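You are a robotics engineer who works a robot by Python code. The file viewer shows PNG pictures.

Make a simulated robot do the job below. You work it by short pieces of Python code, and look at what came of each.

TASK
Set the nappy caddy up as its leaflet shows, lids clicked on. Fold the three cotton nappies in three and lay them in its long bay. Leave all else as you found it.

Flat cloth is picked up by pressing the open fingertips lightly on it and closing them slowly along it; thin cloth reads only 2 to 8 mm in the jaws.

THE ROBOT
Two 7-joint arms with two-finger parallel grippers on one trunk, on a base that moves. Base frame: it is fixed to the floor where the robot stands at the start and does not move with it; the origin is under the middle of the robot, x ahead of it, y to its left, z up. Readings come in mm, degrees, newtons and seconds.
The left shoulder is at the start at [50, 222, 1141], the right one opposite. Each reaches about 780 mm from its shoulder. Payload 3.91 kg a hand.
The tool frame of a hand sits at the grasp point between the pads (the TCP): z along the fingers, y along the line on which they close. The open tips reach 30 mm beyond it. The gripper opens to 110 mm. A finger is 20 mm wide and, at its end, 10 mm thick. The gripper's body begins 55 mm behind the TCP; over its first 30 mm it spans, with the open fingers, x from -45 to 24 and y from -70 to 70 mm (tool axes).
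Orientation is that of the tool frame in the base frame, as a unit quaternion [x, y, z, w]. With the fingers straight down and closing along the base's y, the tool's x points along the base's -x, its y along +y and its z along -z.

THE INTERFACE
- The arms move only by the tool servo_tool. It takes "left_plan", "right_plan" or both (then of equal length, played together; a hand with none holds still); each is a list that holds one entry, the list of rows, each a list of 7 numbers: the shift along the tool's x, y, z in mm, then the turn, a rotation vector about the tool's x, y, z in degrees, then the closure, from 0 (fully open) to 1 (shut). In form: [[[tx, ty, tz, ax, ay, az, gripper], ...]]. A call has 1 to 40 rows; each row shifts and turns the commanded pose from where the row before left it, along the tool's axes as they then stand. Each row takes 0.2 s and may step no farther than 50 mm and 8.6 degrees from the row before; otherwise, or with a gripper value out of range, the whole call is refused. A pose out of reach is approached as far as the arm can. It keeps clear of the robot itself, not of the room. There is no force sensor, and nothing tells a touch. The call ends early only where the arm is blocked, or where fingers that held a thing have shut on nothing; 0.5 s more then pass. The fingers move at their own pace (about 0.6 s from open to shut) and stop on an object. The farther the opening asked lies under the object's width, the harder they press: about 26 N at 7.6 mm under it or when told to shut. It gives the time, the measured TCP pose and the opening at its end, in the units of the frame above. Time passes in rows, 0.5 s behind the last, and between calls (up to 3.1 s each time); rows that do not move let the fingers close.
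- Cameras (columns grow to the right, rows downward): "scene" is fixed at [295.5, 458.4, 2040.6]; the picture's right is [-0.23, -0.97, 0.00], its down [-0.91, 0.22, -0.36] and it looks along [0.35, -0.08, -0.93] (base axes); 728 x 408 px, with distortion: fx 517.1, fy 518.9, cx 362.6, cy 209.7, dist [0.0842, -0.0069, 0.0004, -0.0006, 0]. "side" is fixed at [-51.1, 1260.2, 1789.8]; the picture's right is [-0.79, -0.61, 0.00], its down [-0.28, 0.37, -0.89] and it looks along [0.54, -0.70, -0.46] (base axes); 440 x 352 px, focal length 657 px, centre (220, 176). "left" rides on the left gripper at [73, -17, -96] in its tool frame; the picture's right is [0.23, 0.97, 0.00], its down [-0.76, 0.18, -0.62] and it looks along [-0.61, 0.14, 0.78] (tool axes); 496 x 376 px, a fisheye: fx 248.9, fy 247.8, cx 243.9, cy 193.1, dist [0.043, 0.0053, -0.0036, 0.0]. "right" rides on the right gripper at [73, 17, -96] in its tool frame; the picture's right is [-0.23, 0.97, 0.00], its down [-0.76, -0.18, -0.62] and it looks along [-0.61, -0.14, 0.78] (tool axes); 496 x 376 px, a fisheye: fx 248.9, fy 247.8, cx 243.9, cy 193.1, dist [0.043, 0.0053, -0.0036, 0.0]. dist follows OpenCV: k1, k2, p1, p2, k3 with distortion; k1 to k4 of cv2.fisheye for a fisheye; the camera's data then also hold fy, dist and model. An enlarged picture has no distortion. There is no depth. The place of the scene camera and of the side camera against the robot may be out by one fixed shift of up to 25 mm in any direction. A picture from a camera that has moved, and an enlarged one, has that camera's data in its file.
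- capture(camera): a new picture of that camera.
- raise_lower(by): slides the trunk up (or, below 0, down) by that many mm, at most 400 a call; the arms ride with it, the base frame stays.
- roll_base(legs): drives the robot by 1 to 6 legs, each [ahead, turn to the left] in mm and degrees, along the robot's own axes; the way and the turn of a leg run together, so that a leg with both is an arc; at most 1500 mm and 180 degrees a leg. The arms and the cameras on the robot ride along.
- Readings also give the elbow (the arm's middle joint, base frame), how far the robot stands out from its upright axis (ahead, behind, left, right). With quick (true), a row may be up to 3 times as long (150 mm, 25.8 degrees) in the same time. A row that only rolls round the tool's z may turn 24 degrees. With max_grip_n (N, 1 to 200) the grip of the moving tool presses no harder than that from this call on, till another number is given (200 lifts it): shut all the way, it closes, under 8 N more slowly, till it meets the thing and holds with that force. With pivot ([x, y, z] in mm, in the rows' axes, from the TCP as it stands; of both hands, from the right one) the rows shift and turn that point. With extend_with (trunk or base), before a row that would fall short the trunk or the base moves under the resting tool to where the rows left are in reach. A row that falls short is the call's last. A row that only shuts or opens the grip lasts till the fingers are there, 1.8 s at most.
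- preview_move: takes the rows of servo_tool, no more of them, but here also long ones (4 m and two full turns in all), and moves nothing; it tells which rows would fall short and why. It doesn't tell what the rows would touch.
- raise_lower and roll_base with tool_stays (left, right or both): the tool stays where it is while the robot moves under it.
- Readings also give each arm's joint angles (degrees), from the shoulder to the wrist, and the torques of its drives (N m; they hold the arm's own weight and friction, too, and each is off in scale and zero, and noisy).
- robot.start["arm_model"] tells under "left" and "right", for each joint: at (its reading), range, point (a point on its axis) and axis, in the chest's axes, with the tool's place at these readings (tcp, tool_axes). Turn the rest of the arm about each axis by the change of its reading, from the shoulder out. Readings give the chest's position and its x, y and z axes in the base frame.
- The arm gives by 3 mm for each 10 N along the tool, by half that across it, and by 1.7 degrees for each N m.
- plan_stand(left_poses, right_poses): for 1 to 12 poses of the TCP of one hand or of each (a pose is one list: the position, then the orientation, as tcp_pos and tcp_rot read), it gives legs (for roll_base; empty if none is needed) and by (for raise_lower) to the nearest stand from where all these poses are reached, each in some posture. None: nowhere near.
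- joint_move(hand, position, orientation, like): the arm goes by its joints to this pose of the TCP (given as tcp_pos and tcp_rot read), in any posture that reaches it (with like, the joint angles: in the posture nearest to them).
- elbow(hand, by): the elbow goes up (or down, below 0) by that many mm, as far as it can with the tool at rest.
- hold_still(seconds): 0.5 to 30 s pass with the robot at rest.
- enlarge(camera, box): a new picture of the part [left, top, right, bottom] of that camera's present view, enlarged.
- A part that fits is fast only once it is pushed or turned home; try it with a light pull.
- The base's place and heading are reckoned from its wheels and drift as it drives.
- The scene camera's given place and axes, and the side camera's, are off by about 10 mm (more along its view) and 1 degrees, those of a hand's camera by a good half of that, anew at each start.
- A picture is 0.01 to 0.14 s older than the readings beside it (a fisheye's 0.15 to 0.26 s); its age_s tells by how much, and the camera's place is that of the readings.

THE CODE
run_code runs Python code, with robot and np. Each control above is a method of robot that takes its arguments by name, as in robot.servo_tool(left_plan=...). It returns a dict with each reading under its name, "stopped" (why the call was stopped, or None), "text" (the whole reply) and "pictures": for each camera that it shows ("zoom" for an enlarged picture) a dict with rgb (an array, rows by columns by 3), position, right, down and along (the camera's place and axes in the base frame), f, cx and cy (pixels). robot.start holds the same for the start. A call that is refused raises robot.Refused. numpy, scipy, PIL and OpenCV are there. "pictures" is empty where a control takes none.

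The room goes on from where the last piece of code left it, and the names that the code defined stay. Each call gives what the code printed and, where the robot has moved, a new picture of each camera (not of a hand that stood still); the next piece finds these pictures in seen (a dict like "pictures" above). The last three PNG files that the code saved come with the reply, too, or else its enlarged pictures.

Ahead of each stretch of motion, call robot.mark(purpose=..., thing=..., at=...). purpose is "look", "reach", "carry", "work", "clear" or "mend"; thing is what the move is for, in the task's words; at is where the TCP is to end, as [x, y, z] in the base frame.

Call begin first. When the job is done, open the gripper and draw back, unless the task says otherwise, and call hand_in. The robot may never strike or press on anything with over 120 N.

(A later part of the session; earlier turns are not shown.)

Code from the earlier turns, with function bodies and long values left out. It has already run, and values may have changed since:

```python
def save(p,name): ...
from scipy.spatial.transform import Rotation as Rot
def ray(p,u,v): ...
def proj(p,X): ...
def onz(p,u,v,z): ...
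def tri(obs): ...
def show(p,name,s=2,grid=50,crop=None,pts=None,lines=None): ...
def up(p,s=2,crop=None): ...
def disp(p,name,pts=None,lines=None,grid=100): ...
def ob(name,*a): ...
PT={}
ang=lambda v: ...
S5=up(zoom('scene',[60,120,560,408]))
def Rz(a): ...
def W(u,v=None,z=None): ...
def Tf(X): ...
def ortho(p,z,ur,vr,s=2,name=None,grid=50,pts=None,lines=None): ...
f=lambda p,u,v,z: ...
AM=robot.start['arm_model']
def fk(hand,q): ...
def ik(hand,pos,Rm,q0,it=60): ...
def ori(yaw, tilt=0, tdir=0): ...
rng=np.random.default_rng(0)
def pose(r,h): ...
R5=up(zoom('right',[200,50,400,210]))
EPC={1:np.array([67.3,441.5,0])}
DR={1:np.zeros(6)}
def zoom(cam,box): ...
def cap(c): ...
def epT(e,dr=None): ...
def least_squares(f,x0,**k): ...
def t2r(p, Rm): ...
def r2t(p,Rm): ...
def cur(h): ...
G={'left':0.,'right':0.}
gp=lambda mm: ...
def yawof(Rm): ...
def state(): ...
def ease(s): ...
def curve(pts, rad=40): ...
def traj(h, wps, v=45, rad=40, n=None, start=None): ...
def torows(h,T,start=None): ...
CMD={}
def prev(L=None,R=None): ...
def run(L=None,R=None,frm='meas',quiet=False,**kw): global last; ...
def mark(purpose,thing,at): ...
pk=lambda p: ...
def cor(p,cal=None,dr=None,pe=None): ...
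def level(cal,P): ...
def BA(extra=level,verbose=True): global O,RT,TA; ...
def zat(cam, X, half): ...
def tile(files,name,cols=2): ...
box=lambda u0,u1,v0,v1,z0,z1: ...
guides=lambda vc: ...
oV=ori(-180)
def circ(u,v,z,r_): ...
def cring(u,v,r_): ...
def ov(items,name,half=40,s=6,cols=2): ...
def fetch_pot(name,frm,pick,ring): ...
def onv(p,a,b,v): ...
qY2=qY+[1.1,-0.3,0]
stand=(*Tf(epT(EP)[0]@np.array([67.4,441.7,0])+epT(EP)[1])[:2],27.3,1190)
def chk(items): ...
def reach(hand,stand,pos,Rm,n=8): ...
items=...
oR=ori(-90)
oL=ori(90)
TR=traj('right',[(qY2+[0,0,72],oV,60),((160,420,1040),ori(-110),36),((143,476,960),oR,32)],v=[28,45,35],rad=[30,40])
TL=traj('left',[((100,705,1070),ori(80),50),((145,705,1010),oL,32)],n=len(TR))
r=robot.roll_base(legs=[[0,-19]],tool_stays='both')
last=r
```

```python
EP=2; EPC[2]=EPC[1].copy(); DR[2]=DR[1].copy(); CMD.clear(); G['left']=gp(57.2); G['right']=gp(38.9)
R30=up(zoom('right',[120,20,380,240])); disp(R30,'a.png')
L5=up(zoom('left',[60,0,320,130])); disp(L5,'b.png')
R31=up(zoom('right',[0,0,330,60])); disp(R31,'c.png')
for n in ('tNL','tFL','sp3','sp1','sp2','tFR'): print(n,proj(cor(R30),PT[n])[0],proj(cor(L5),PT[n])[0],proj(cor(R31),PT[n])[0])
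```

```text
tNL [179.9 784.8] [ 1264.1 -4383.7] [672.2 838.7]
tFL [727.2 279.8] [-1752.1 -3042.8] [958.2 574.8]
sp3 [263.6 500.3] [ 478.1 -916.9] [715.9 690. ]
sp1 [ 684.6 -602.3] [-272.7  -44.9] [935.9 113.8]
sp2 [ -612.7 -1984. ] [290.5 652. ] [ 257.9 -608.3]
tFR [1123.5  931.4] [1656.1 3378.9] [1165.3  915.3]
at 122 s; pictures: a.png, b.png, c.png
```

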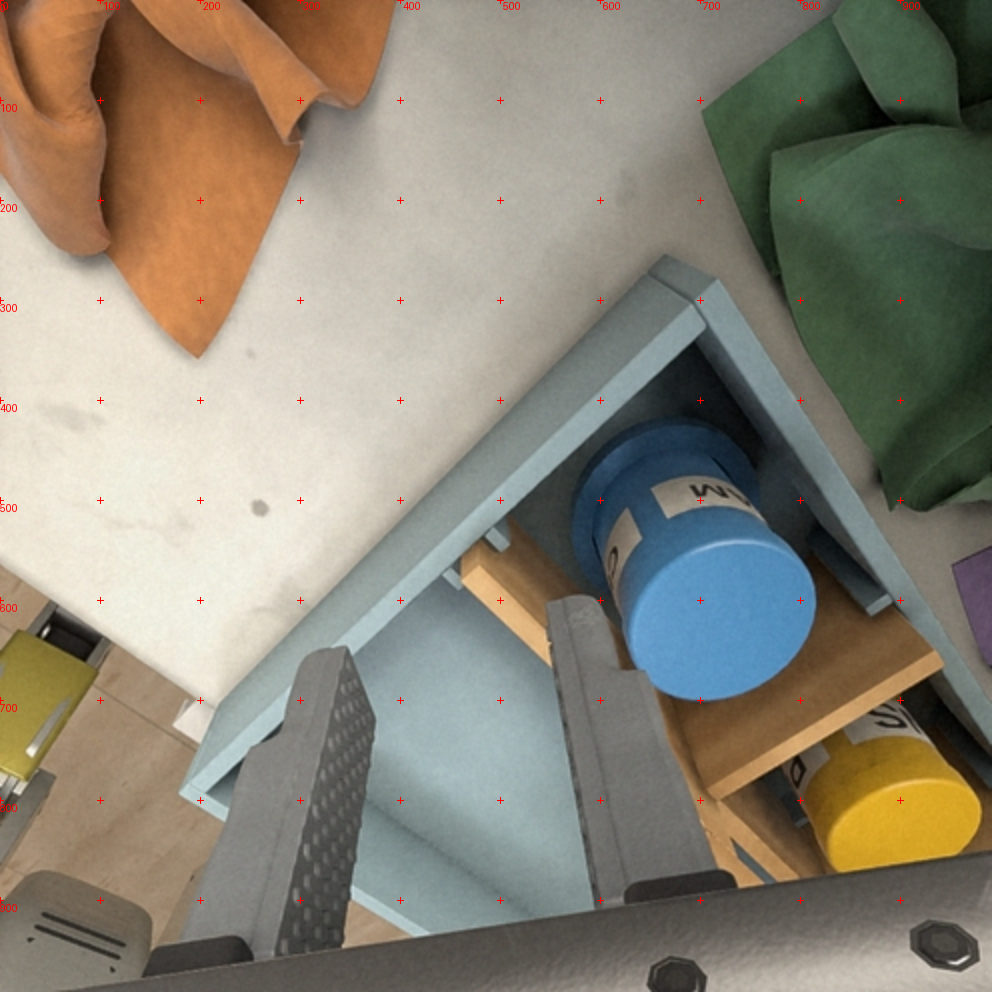

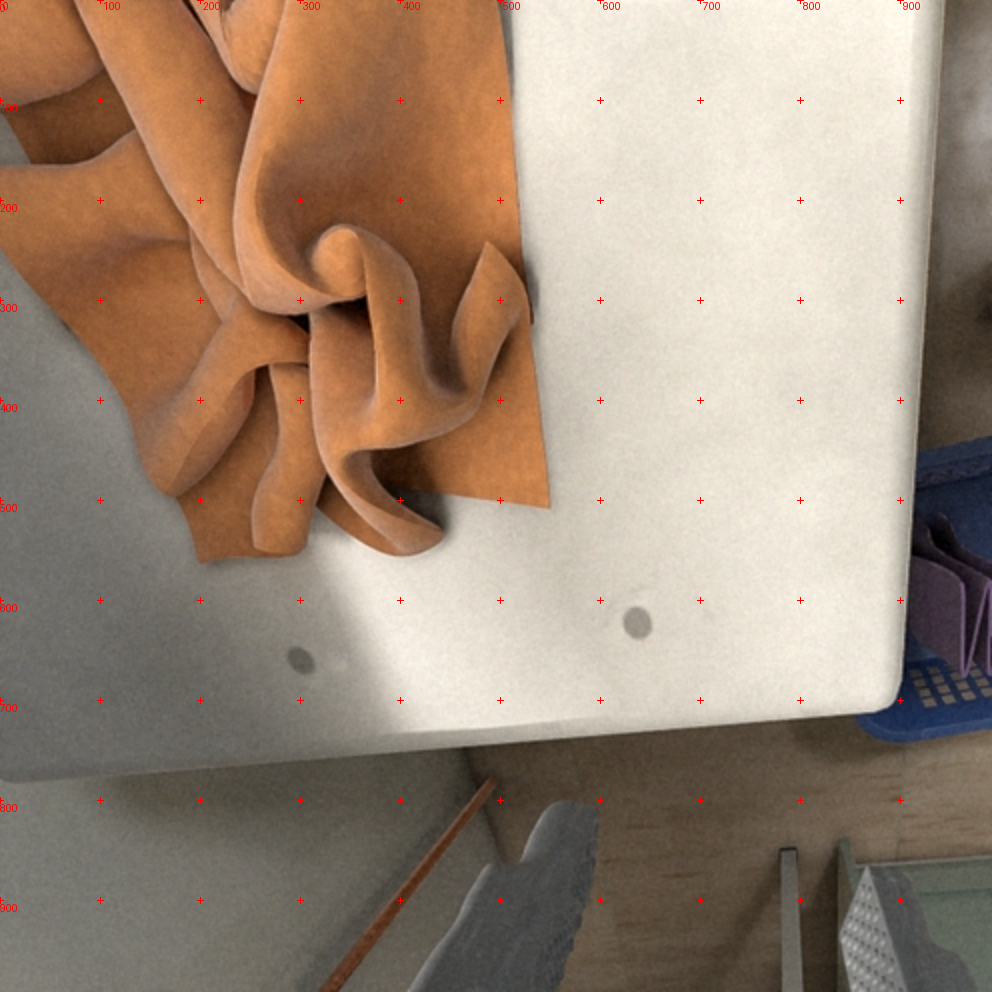

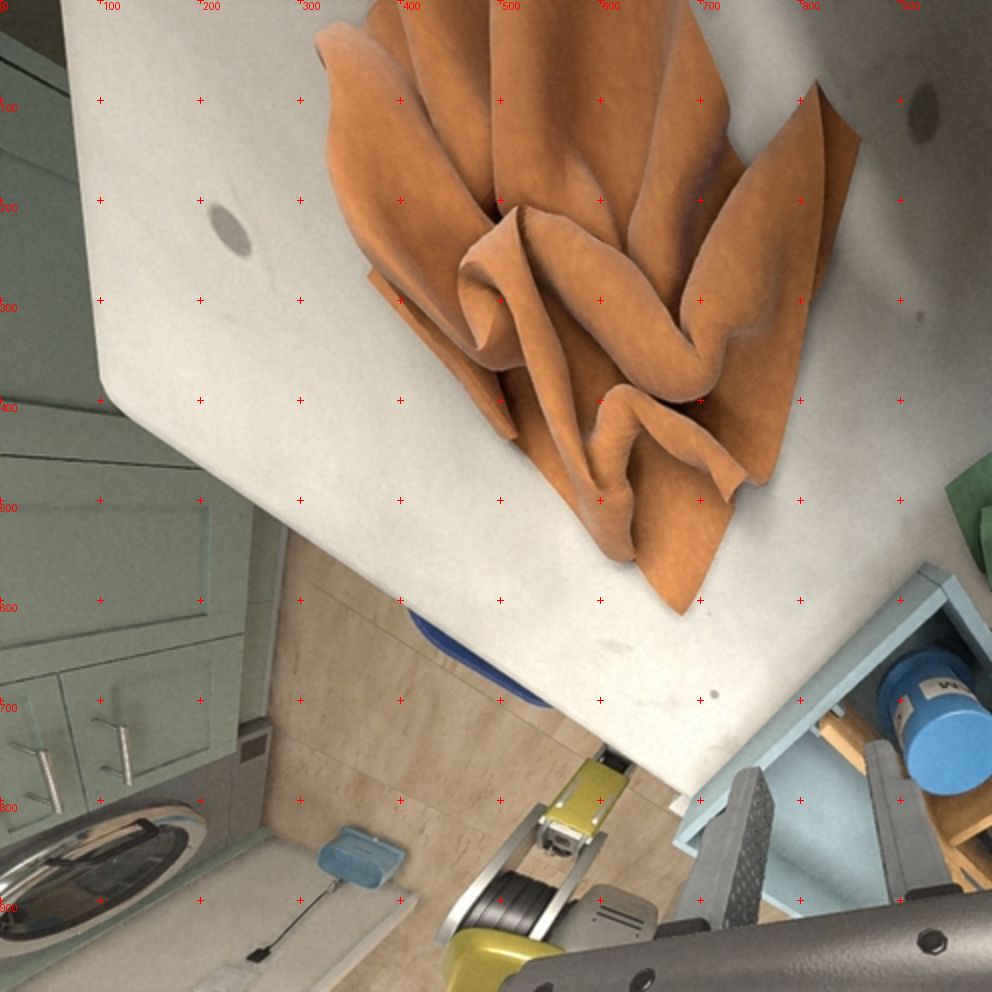

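```python
ob('tNL',(R30,180,794)); ob('tFL',(R30,718,281)); ob('sp3',(R30,260,508)); ob('sp1',(R31,924,114)); ob('sp2',(L5,301,660)); ob('sp4',(L5,637,623),(R31,230,230),(R5,756,422))
ob('oNL',(L5,549,508),(R5,605,470),(S5,304,787)); ob('oNR',(R30,198,359),(R5,151,293),(S5,528,705)); ob('oFL',(L5,198,563),(R5,461,798),(S5,235,606))
s=BA(verbose=False)
for n in ('tNL','tFL','tFR','sp1','sp2','sp3','sp4','oNL','oNR','oFL'): print(n,Tf(PT[n]))
state()
def chest():
    c=np.array(last['chest position']); A=np.array(last['chest axes']).T; return c,A
def ikT(hand,p,Rm,q0):
    pr,Rr=t2r(np.array(p,float),Rm); c,A=chest(); return ik(hand,A.T@(pr-c),A.T@Rr,q0)
def fkT(hand,q):
    p,Rm,pts,_=fk(hand,q); c,A=chest(); P,Rr=r2t(A@p+c,A@Rm); return P,Rr,np.array([r2t(A@x+c,np.eye(3))[0] for x in pts])
q0=np.array(last['left_joint angles'])
for g in ([30,60,-30,100,-80,85,-70],[60,60,-70,100,-90,85,-70]):
    q1,e=ikT('left',(145,705,1000),oL,g); print(q1,e)
    print([ (fkT('left',q0+(q1-q0)*t)[0].round().tolist(),fkT('left',q0+(q1-q0)*t)[2][3].round().tolist()) for t in np.linspace(0,1,6)])
```

```text
scene [18.98, -4.31, 9.46, -0.06, -1.1, -1.06]
side [-4.66, 3.97, 4.97, 0.44, -0.31, -0.09]
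left [2.41, 1.54, 1.79, 0.08, -0.08, 0.23]
right [2.02, -3.79, -3.76, -0.4, 0.09, 0.38]
right [0.07, -0.01, -0.0, -0.12, -0.07, -0.1]
left [-0.06, 0.03, -0.58, -0.07, 0.02, 0.05]
left [-0.36, 0.02, -0.11, 0.06, 0.06, -0.07]
right [0.49, -0.08, -0.26, 0.31, 0.14, -0.09]
right [-0.12, 0.06, 2.52, 0.16, 0.14, 0.19]
right [0.39, 0.42, -0.29, 0.13, -0.1, -0.12]
left [-0.41, -0.41, -0.01, -0.1, 0.09, -0.01]
{1: [-9.05, 3.71, 0.49, -0.0, -0.01, 0.72], 2: [-10.01, 7.73, -0.15, -0.0, 0.0, 0.05]} [428.2 209.9   0. ] 13.2 cost 78.9932527857927
tNL [ -0.  375.3 912.7]
tFL [255.4 375.4 912.6]
tFR [255.4   0.1 912.5]
sp1 [339.1 497.5 846.4]
sp2 [268.1 687.9 846.4]
sp3 [ 90.7 418.2 846.4]
sp4 [108.1 685.3 846.7]
oNL [136.7 640.6 847.1]
oNR [119.5 465.3 847.9]
oFL [286.3 646.4 854.8]
left [  66.4  702.8 1079.4] yaw 72.2 z-axis [0.006, -0.003, -1.0] gap 57.2 q [-54.8, 115.4, 60.8, 103.7, -75.4, 89.4, -80.1] tq [9.76, 4.28, 5.67, -1.21, -0.06, 0.07, 0.02]
right [ 167.9  382.1 1040.2] yaw -120.8 z-axis [-0.003, 0.001, -1.0] gap 38.9 q [86.7, 9.2, -77.5, 76.4, -95.9, 100.8, 14.7] tq [14.64, -1.87, 5.71, -2.46, -0.08, 0.04, 0.04]
t 121.6 chest [67.4, 441.8, 1190.9] stopped None
[  62.5   47.5  -47.5   84.7 -111.2  108.6  -70.7] 0.005388323605394893
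[([66.0, 703.0, 1079.0], [-199.0, 820.0, 1265.0]), ([21.0, 820.0, 1086.0], [-273.0, 838.0, 1245.0]), ([-15.0, 869.0, 1044.0], [-307.0, 842.0, 1185.0]), ([3.0, 849.0, 986.0], [-283.0, 834.0, 1119.0]), ([68.0, 784.0, 964.0], [-211.0, 813.0, 1084.0]), ([145.0, 705.0, 1000.0], [-121.0, 778.0, 1105.0])]
[ 75.6  52.8 -68.7  84.7 -99.6  98.8 -68. ] 0.005967618833145209
[([66.0, 703.0, 1079.0], [-199.0, 820.0, 1265.0]), ([22.0, 815.0, 1082.0], [-273.0, 837.0, 1251.0]), ([-9.0, 857.0, 1037.0], [-305.0, 843.0, 1195.0]), ([14.0, 830.0, 982.0], [-280.0, 838.0, 1135.0]), ([77.0, 765.0, 965.0], [-208.0, 822.0, 1113.0]), ([145.0, 705.0, 1000.0], [-127.0, 794.0, 1149.0])]
at 122 s; pictures: none, as the robot has not moved
```

```python
def run(L=None,R=None,frm='cmd',quiet=True,force=False,**kw):
    global last
    D={h:list(T) for h,T in(('left',L),('right',R)) if T}; n=max(len(T) for T in D.values())
    for h in D: D[h]+= [D[h][-1]]*(n-len(D[h]))
    rows={h:torows(h,D[h],start=(r2t(*CMD[h]) if frm=='cmd' and h in CMD else None)) for h in D}
    for i in range(0,n,40):
        k={h+'_plan':[rows[h][i:i+40]] for h in D}
        pv=robot.preview_move(**k)['text']
        if 'every row is in reach' not in pv and not force: raise RuntimeError('not moved: '+pv)
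        last=robot.servo_tool(**k,**kw)
        if last['stopped'] or 'out of reach' in last['text']:
            print(last['text']); CMD.clear()
            for h in D: G[h]=gp(last[h+'_finger_gap']) if last[h+'_finger_gap']>10 else 1.
            raise RuntimeError('stopped')
    for h in D:
        G[h]=D[h][-1][2]; CMD[h]=t2r(*D[h][-1][:2])
        p,Rm=cur(h); print(h,n,'rows; at',p,'off',p-D[h][-1][0],np.round(np.degrees(Rot.from_matrix(Rm@D[h][-1][1].T).as_rotvec()),1).tolist(),'gap',last[h+'_finger_gap'],'q',np.round(last[h+'_joint angles']).astype(int).tolist())
    if not quiet: state()
    return last
q1,e=ikT('left',(145,705,1040),oL,[65,60,-70,100,-90,85,-70]); print(q1,e)
pr,Rr=t2r(np.array([145,705,1040.]),oL)
mark('reach','orange nappy',(145,705,1040))
last=robot.joint_move(hand='left',position=pr.tolist(),orientation=Rot.from_matrix(Rr).as_quat().tolist(),like=q1.tolist()); state()
```

```text
[ 81.1  52.5 -69.3  84.2 -96.9 103.  -67.7] 0.01919316674668591
left [ 145.6  705.  1039.6] yaw 90.1 z-axis [-0.003, 0.0, -1.0] gap 57.2 q [-50.5, 139.3, 32.8, 83.8, -55.5, 68.5, -76.1] tq [12.47, 4.33, 4.81, -3.21, 0.13, 0.11, 0.01]
right [ 167.9  381.8 1040.1] yaw -120.8 z-axis [-0.003, 0.001, -1.0] gap 38.9 q [86.7, 9.3, -77.4, 76.4, -95.9, 100.8, 14.7] tq [14.11, -1.59, 5.91, -2.43, -0.09, 0.05, 0.0]
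t 126.5 chest [67.5, 441.7, 1190.8] stopped None
at 126 s; pictures: scene, left, side
```

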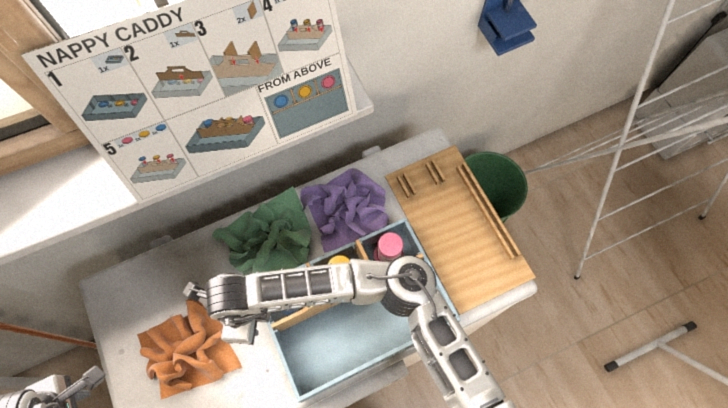

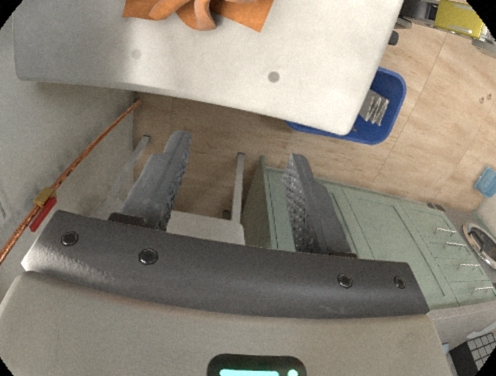

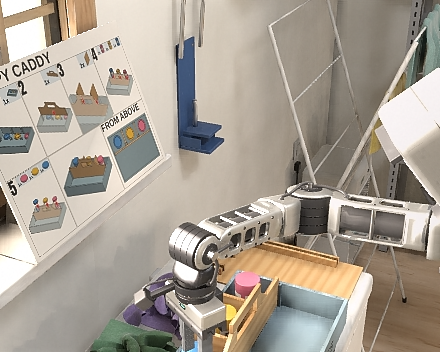

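```python
print(last['text'])
q0=np.array(last['left_joint angles']); p0=cur('left')[0]
def swing(q0,q1):
    P=np.array([fkT('left',q0+(q1-q0)*t)[0] for t in np.linspace(0,1,21)]); a,b=P[0],P[-1]; d=b-a
    t=np.clip((P-a)@d/max(d@d,1e-9),0,1); dev=np.linalg.norm(P-a-t[:,None]*d,axis=1).max()
    return round(dev),round(min(a[2],b[2])-P[:,2].min()),P[:,1].max().round(),P[:,2].min().round()
for tgt_ in [(145,705,1040),(145,705,950),(140,660,950),(60,760,1040),(0,780,1040),(-40,790,1040),(-40,790,980)]:
    for g in ([10,50,10,90,-130,110,-70],[50,60,-50,100,-90,85,-70],[90,70,-90,100,-90,85,-70]):
        q1,e=ikT('left',tgt_,oL,g); print(tgt_,q1.round(),round(e,1),swing(q0,q1))
```

```text
time: 126.5
left_tcp_pos: [419.3, 921.5, 1039.8]
left_tcp_rot: [0.784, -0.621, -0.001, 0.001]
left_finger_gap: 57.2
left_joint angles: [-50.5, 139.3, 32.8, 83.8, -55.5, 68.5, -76.1]
left_joint torques: [12.47, 4.33, 4.81, -3.21, 0.13, 0.11, 0.01]
left_elbow: [148.0, 908.0, 1326.0]
right_tcp_pos: [514.6, 611.8, 1040.3]
right_tcp_rot: [0.807, 0.59, -0.001, -0.001]
right_finger_gap: 38.9
right_joint angles: [86.7, 9.3, -77.4, 76.4, -95.9, 100.8, 14.7]
right_joint torques: [14.11, -1.59, 5.91, -2.43, -0.09, 0.05, 0.0]
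right_elbow: [480.0, 330.0, 1178.0]
trunk travel left (down, up): [-433.0, 50.0]
robot x, y, heading: [64.1, 441.2, 21.0]
stands out: [560.0, 290.0, 480.0, 320.0]
chest position: [67.5, 441.7, 1190.8]
chest axes: [[0.9353, 0.3537, 0.0], [-0.3537, 0.9353, 0.0001], [0.0001, 0.0, 1.0]]
(145, 705, 1040) [  67.   47.  -46.   84. -110.  114.  -70.] 0.0 (275, 64, np.float64(921.0), np.float64(976.0))
(145, 705, 1040) [  72.   50.  -55.   84. -104.  109.  -69.] 0.2 (275, 64, np.float64(921.0), np.float64(976.0))
(145, 705, 1040) [ 94.  54. -89.  84. -88.  95. -67.] 0.0 (279, 75, np.float64(925.0), np.float64(965.0))
(145, 705, 950) [  47.   38.  -28.   84. -130.  113.  -79.] 0.1 (289, 38, np.float64(937.0), np.float64(912.0))
(145, 705, 950) [  63.   50.  -58.   84. -108.   98.  -70.] 0.0 (285, 35, np.float64(931.0), np.float64(915.0))
(145, 705, 950) [ 86.  54. -93.  84. -92.  83. -67.] 0.0 (289, 45, np.float64(935.0), np.float64(905.0))
(140, 660, 950) [  48.   37.  -34.   90. -125.  113.  -69.] 0.2 (279, 45, np.float64(919.0), np.float64(905.0))
(140, 660, 950) [  62.   48.  -59.   90. -109.   99.  -62.] 0.0 (274, 40, np.float64(917.0), np.float64(910.0))
(140, 660, 950) [ 86.  51. -93.  90. -93.  83. -59.] 0.0 (277, 47, np.float64(921.0), np.float64(903.0))
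(60, 760, 1040) [  52.   64.  -33.   99. -103.  114.  -73.] 0.0 (155, 20, np.float64(888.0), np.float64(1020.0))
(60, 760, 1040) [ 64.  69. -49.  99. -97. 107. -71.] 0.0 (162, 22, np.float64(894.0), np.float64(1018.0))
(60, 760, 1040) [ 95.  73. -89.  99. -88.  96. -71.] 0.0 (185, 35, np.float64(911.0), np.float64(1004.0))
(0, 780, 1040) [ 29.  72. -10. 109. -99. 114. -74.] 0.0 (82, 2, np.float64(852.0), np.float64(1038.0))
(0, 780, 1040) [ 56.  83. -46. 109. -90. 101. -73.] 0.1 (106, 3, np.float64(872.0), np.float64(1037.0))
(0, 780, 1040) [ 95.  85. -88. 109. -87.  97. -73.] 0.0 (144, 16, np.float64(902.0), np.float64(1024.0))
(-40, 790, 1040) [  3.  74.  17. 115. -97. 114. -76.] 0.1 (56, 0, np.float64(819.0), np.float64(1040.0))
(-40, 790, 1040) [ 51.  95. -45. 115. -85.  94. -76.] 0.0 (98, 0, np.float64(860.0), np.float64(1040.0))
(-40, 790, 1040) [ 95.  93. -87. 115. -87.  97. -76.] 0.0 (131, 6, np.float64(897.0), np.float64(1034.0))
(-40, 790, 980) [  -2.   64.   17.  115. -109.  113.  -81.] 0.0 (79, 0, np.float64(837.0), np.float64(980.0))
(-40, 790, 980) [ 43.  95. -49. 115. -90.  83. -76.] 0.0 (122, 0, np.float64(870.0), np.float64(980.0))
(-40, 790, 980) [ 88.  94. -92. 115. -92.  86. -76.] 0.0 (166, 1, np.float64(909.0), np.float64(979.0))
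at 126 s; pictures: none, as the robot has not moved
```

```python
tg=np.array([40,765,1040.]); q1,e=ikT('left',tg,oL,[55,60,-55,100,-90,85,-70]); print(q1,e,swing(q0,q1))
pr,Rr=t2r(tg,oL)
mark('mend','left arm posture for the nappies',tg)
last=robot.joint_move(hand='left',position=pr.tolist(),orientation=Rot.from_matrix(Rr).as_quat().tolist(),like=q1.tolist()); state()
TR=traj('right',[((150,460,1020),ori(-98),34),((143,477,935),ori(-86),32)],v=[45,35],rad=40)
TL=traj('left',[((140,705,1010),oL,32)],n=len(TR))
prev(TL,TR)
```

```text
[ 65.   74.1 -52.8 103.2 -93.6 104.1 -71.1] 0.009076798047423461 (145, 15, np.float64(888.0), np.float64(1024.0))
left [  40.1  764.6 1039.9] yaw 90.2 z-axis [0.003, 0.002, -1.0] gap 57.2 q [63.0, 73.8, -50.3, 103.4, -94.3, 104.7, -71.0] tq [8.47, 3.89, 5.96, 0.16, -0.01, 0.05, -0.01]
right [ 168.   381.9 1040.2] yaw -120.8 z-axis [-0.003, 0.001, -1.0] gap 38.9 q [86.8, 9.3, -77.6, 76.4, -95.7, 100.7, 14.7] tq [13.81, -1.71, 5.64, -2.44, -0.11, 0.04, 0.06]
t 130.7 chest [67.5, 441.7, 1190.7] stopped None
every row is in reach
at 131 s; pictures: scene, left, side
```

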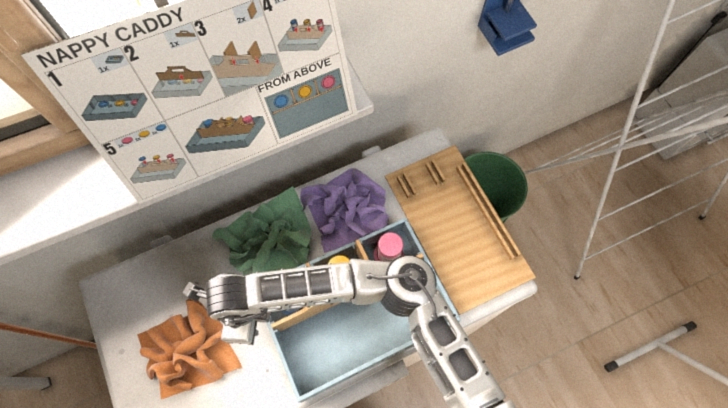

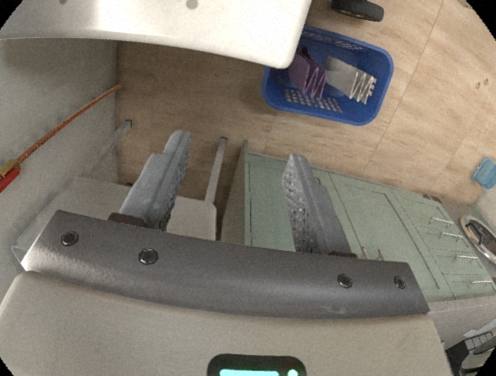

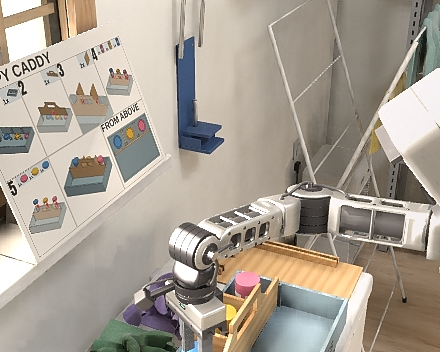

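```python
gR=np.array([148,480.5,881.]); oRg=ori(-86)
mark('reach','orange nappy',gR)
TR=traj('right',[((152,465,1015),ori(-98),33),(gR+[0,0,45],oRg,32),(gR+[0,0,8],oRg)],v=[45,35,18],rad=[40,5])+[(gR+[0,0,3],oRg,gp(32)),(gR,oRg,gp(32))]
TL=traj('left',[((140,715,1000),oL,32)],n=len(TR))
run(TL,TR)
Rg=up(zoom('right',[170,90,310,230])); disp(Rg,'a.png'); print(last['right_joint torques'])
```

```text
left 11 rows; at [ 139.3  714.7 1000.3] off [-0.7 -0.3  0.3] [0.0, 0.2, -0.3] gap 32.0 q [67, 52, -56, 85, -105, 104, -71]
right 11 rows; at [148.1 481.1 881.8] off [0.1 0.6 0.8] [-0.0, 0.0, -0.1] gap 29.9 q [74, -11, -90, 51, -104, 83, -23]
[12.93, -4.29, 4.18, -1.89, 0.04, 0.07, 0.08]
at 133 s; pictures: scene, right, left, side, a.png
```

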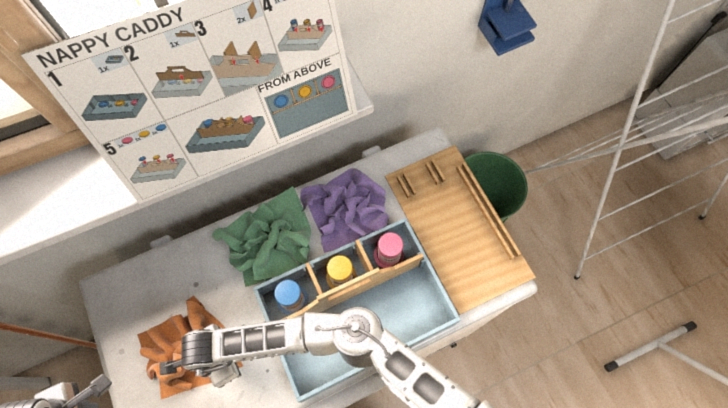

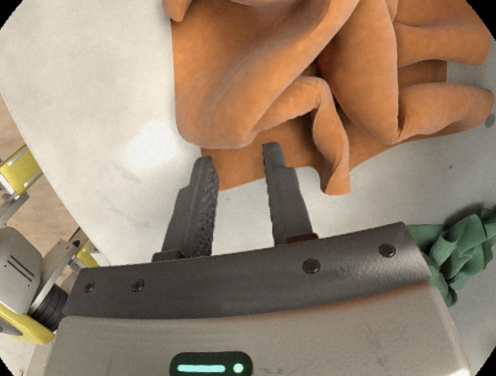

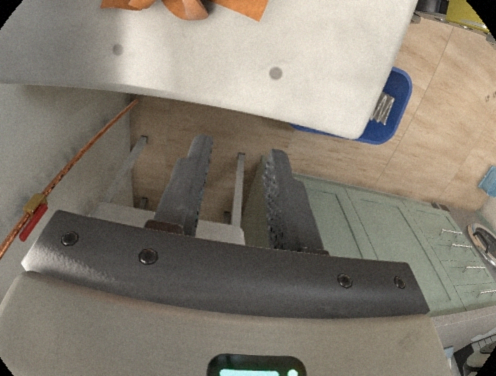

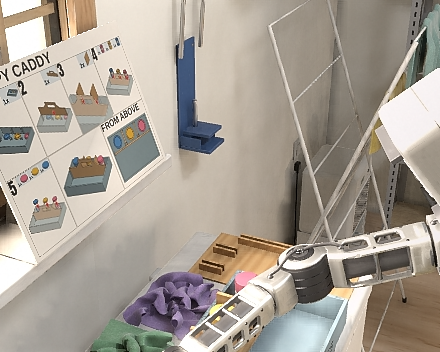

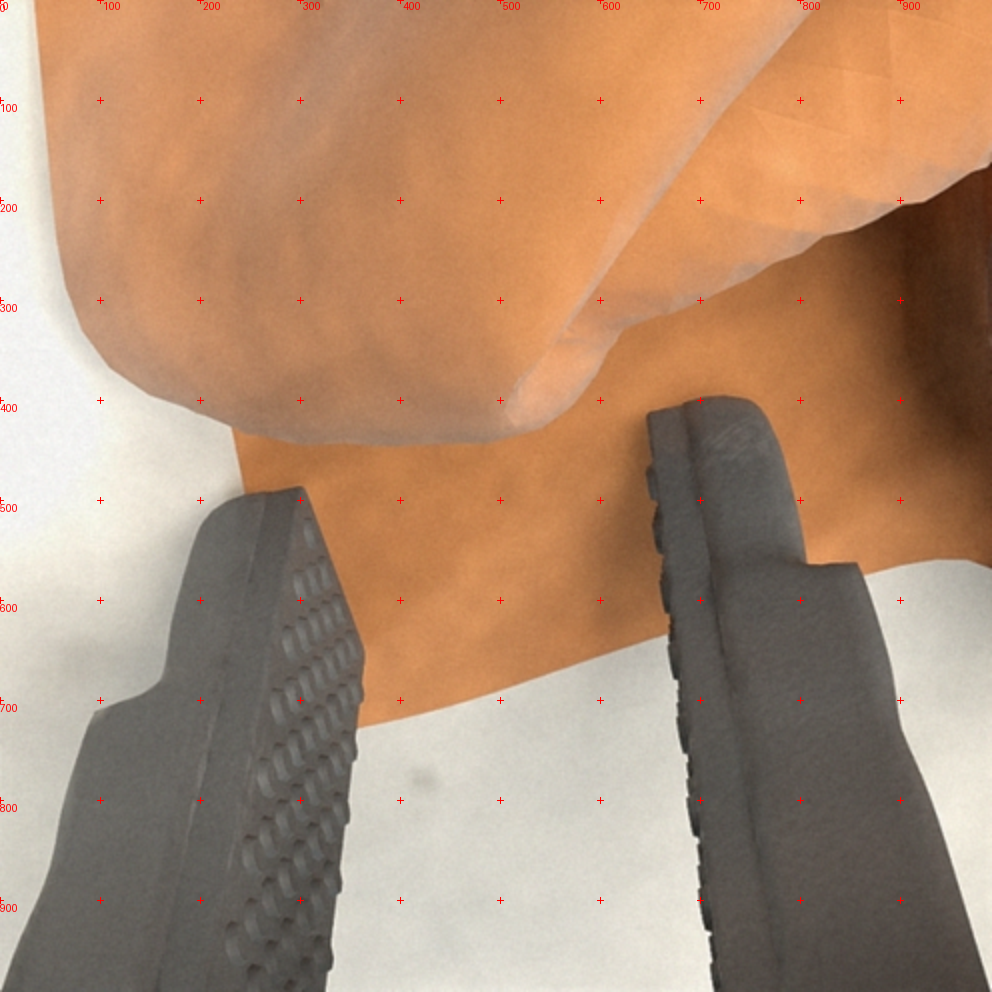

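```python
g2=gR+[0,0,-1.5]
run(R=[(g2,oRg,gp(30))]+[(g2,oRg,gp(x)) for x in (25,20,15,10,5,0)]+[(g2,oRg,1.)])
Rg=up(zoom('right',[170,90,310,230])); disp(Rg,'a.png'); print(last['right_joint torques'])
```

```text
right 8 rows; at [148.  481.4 881.7] off [-0.   0.9  2.2] [0.2, -0.3, 0.1] gap 1.8 q [74, -11, -90, 52, -104, 82, -23]
[11.7, -3.81, 3.81, -2.08, 0.04, 0.08, 0.02]
at 136 s; pictures: scene, right, side, a.png
```

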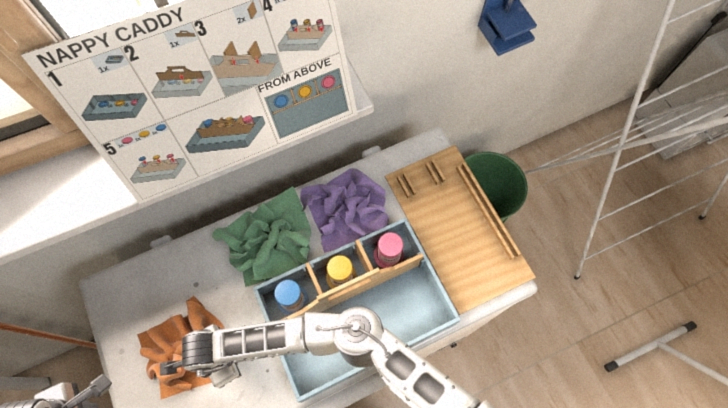

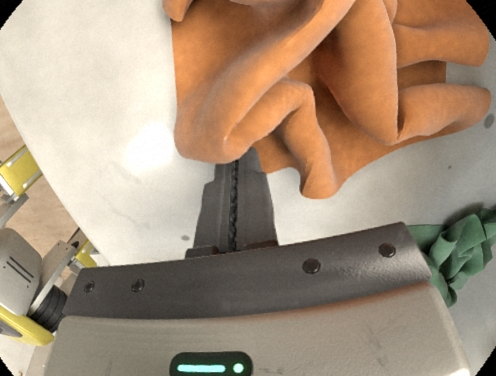

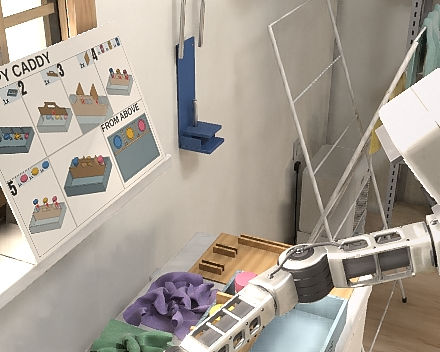

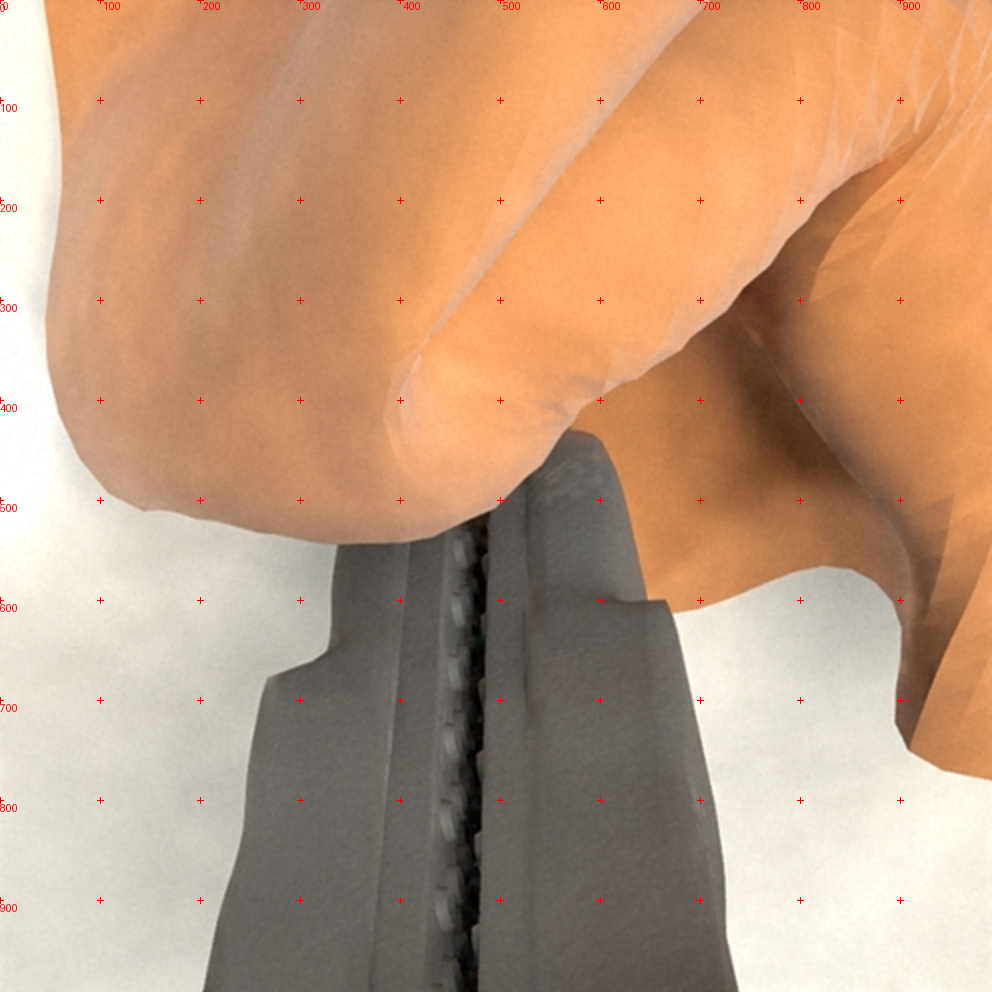

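```python
mark('work','orange nappy',(140,415,920))
TR=traj('right',[(gR+[0,-5,30],oRg),((140,415,920),oR)],v=[18,25],rad=20)
run(R=TR)
def ortho2(cam,z,ur,vr,s,name,grid=20,**k):
    p=cap(cam); C=W(np.array([[u,v,z] for u in ur for v in vr],float)); uv=proj(cor(p),C); H,Wd=p['rgb'].shape[:2]
    b=[max(0,uv[:,0].min()),max(0,uv[:,1].min()),min(Wd,uv[:,0].max()),min(H,uv[:,1].max())]
    z_=zoom(cam,b); ortho(z_,z,ur,vr,s,name,grid=grid,**k); return z_
ortho2('scene',848,(80,340),(390,700),3.5,'a.png')
Rg=up(zoom('right',[150,20,350,220])); disp(Rg,'b.png')
Lg=up(zoom('left',[100,0,400,40])); disp(Lg,'c.png')
```

```text
right 6 rows; at [140.1 415.2 920.3] off [0.1 0.2 0.3] [0.2, -0.1, -0.1] gap 1.8 q [78, 5, -88, 76, -102, 87, -12]
at 137 s; pictures: scene, right, side, a.png, b.png, c.png
```

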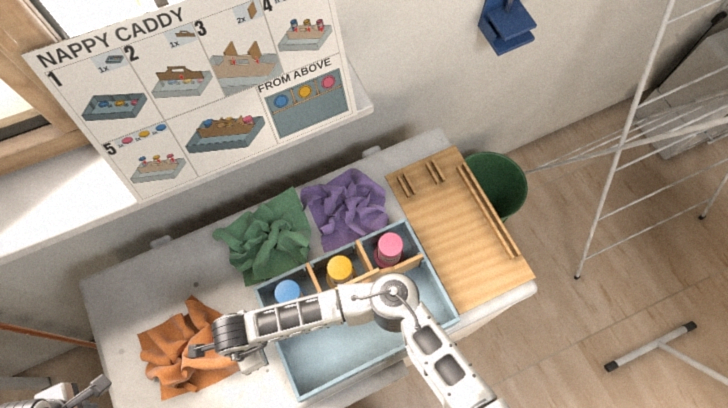

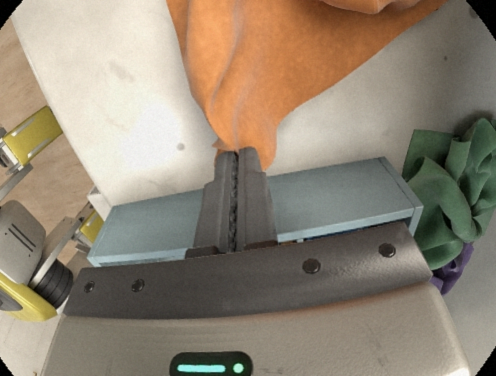

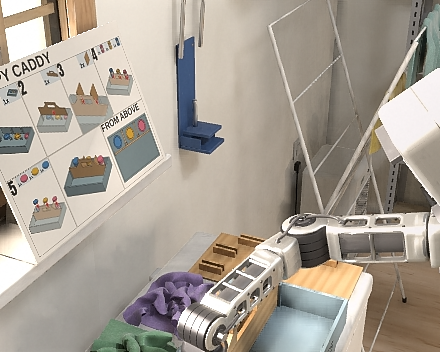

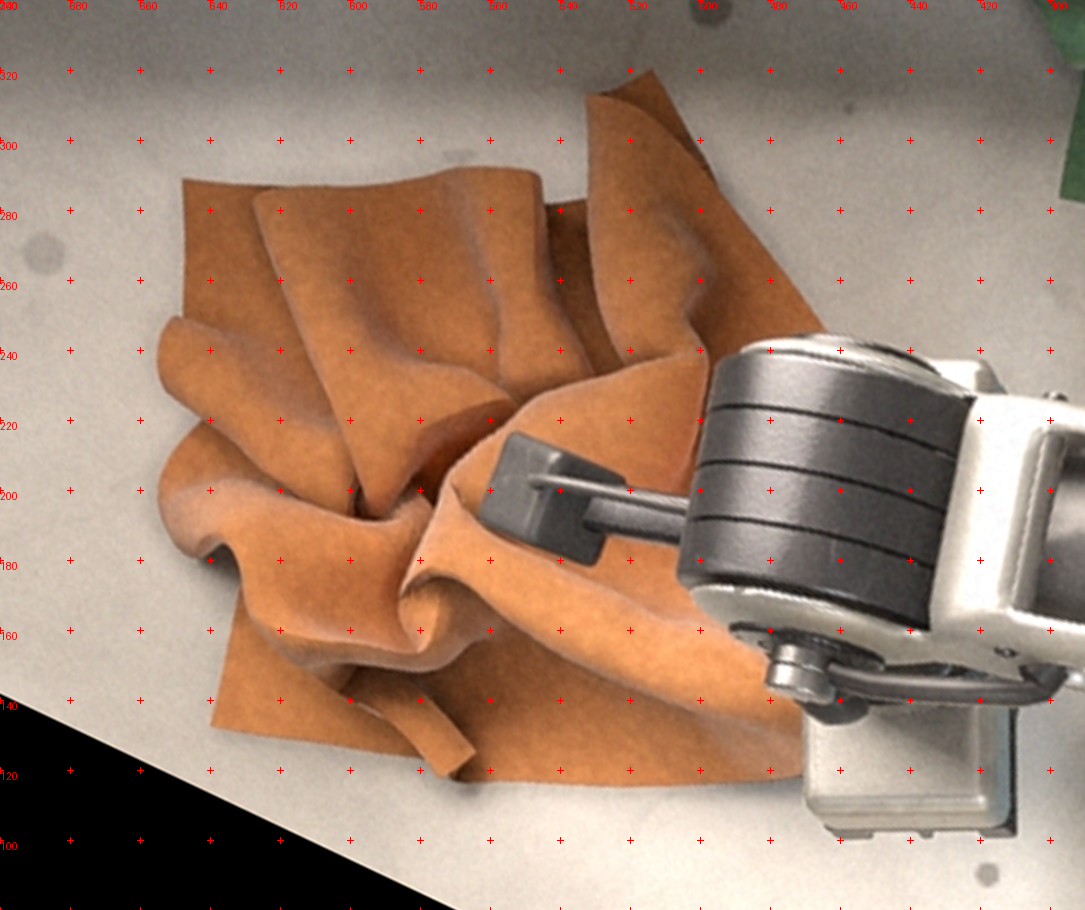

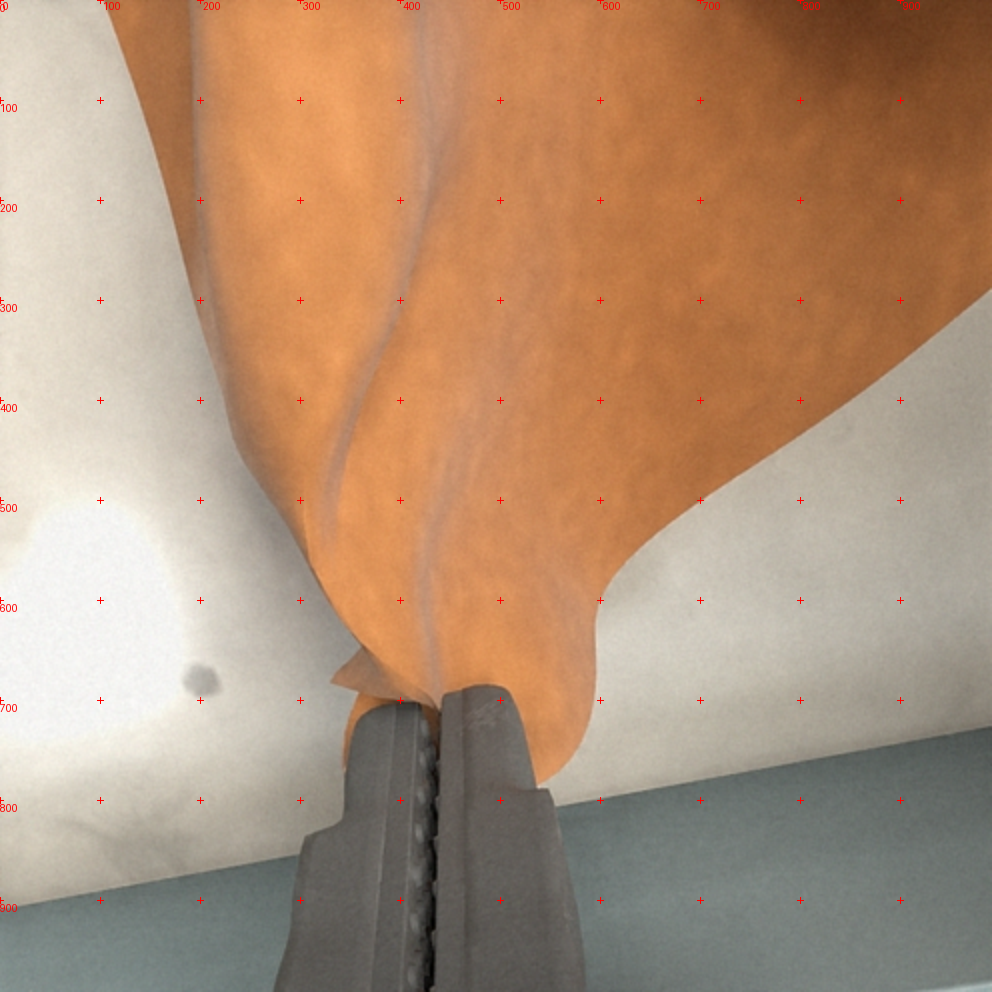

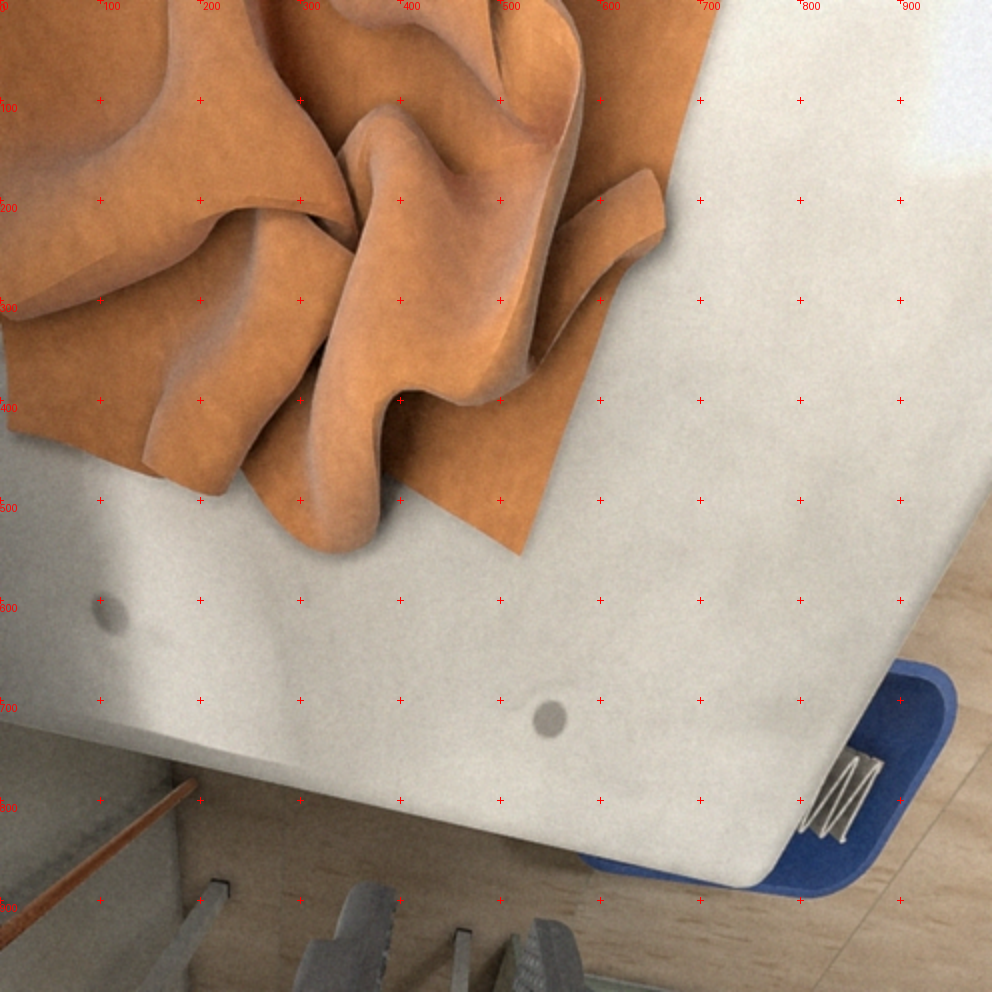

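```python
oLg=ori(81)
mark('reach','orange nappy',(151,624,880))
TL=traj('left',[((128,640,945),oLg,30),((124,628,905),oLg,30)],v=[35,20],rad=20)
TR=traj('right',[((148,397,942),oR)],n=4)
run(TL,TR)
Lg=up(zoom('left',[150,40,350,240])); disp(Lg,'b.png')
ortho(Lg,848,(90,220),(560,670),6,'a.png',grid=10)
```

```text
left 7 rows; at [122.7 627.9 904.3] off [-1.3 -0.1 -0.7] [-0.0, 0.3, -0.0] gap 29.2 q [57, 46, -62, 94, -112, 94, -66]
right 7 rows; at [147.9 397.2 942. ] off [-0.1  0.2  0. ] [0.2, -0.1, -0.1] gap 1.8 q [79, 8, -86, 78, -102, 90, -13]
at 139 s; pictures: scene, right, left, side, b.png, a.png
```

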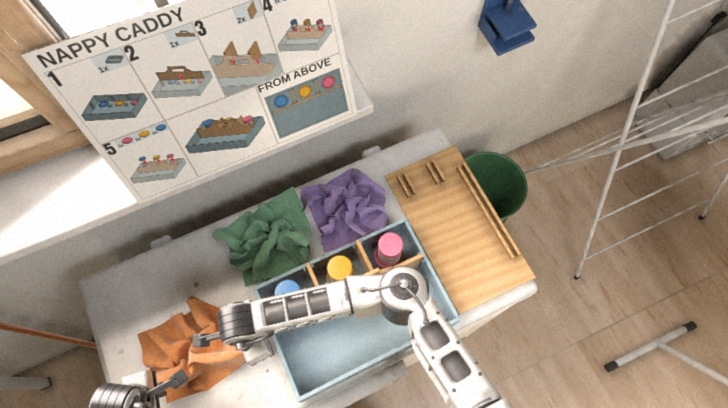

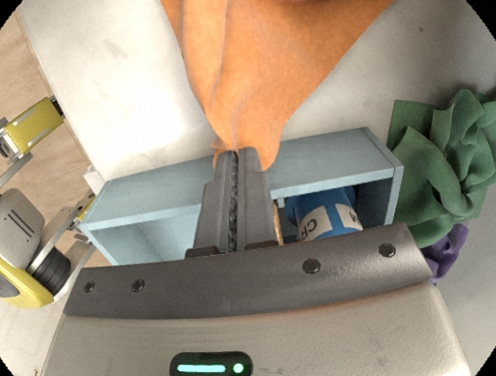

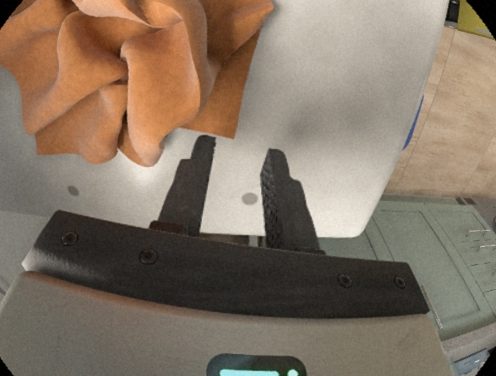

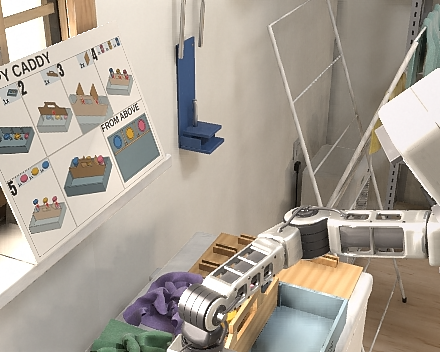

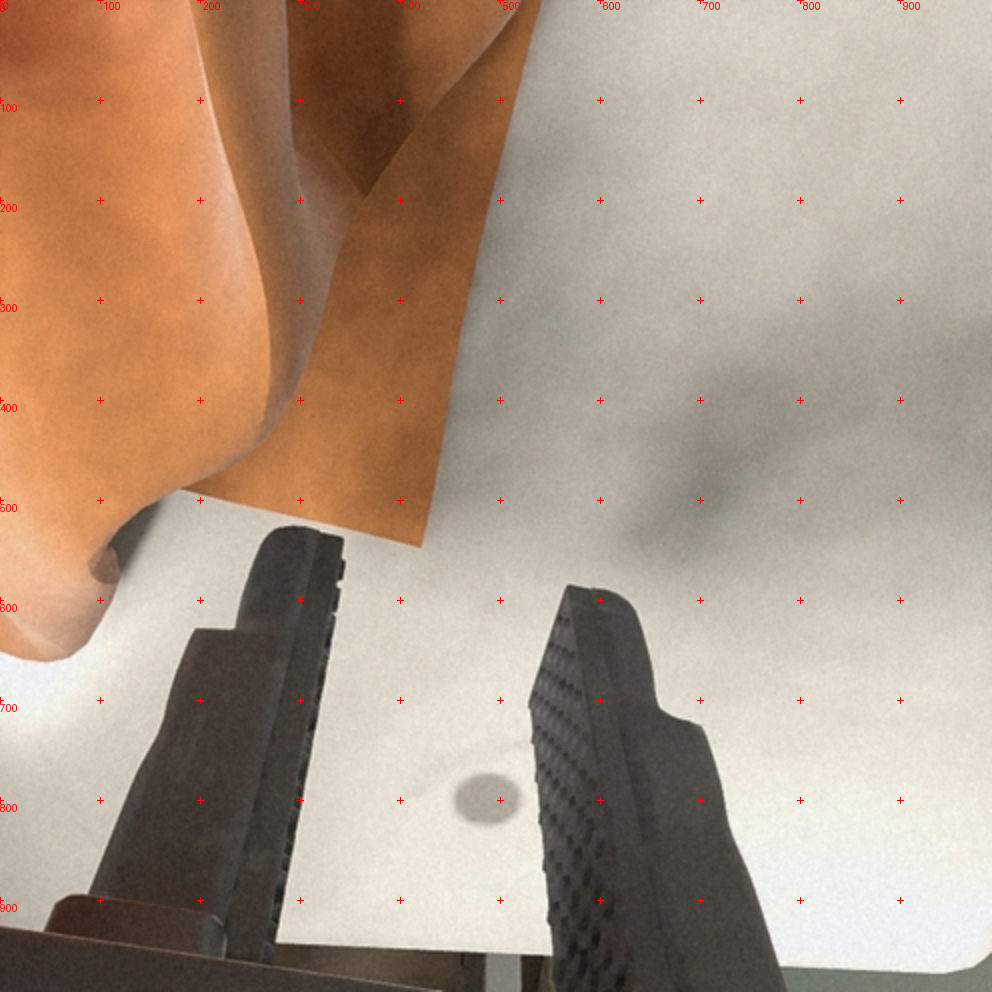

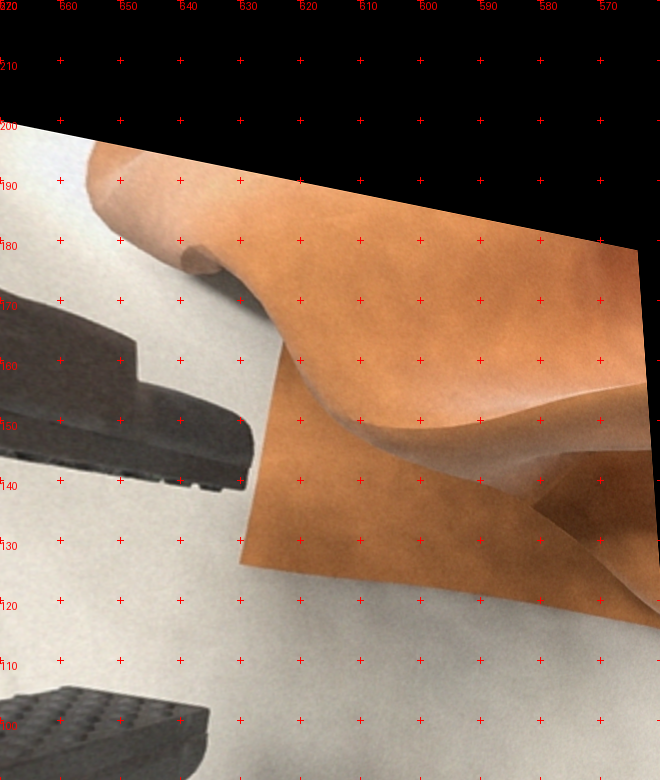

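```python
gL=np.array([145.,614.,880.]); oLg=ori(80); g=gp(29)
TL=[(np.array(p,float),oLg,g) for p in [(121,621,895),(121,618.5,886),(130,617,885),(140,615,885),(145,614,883),gL]]
run(L=TL)
Lg=up(zoom('left',[170,90,310,230])); disp(Lg,'a.png'); print(last['left_joint torques'])
```

```text
left 6 rows; at [144.1 613.4 881.6] off [-0.9 -0.6  1.6] [-0.0, 0.3, -0.1] gap 29.2 q [57, 41, -64, 87, -114, 92, -68]
[10.4, 2.43, 4.48, 2.08, 0.09, -0.11, 0.0]
at 141 s; pictures: scene, left, side, a.png
```

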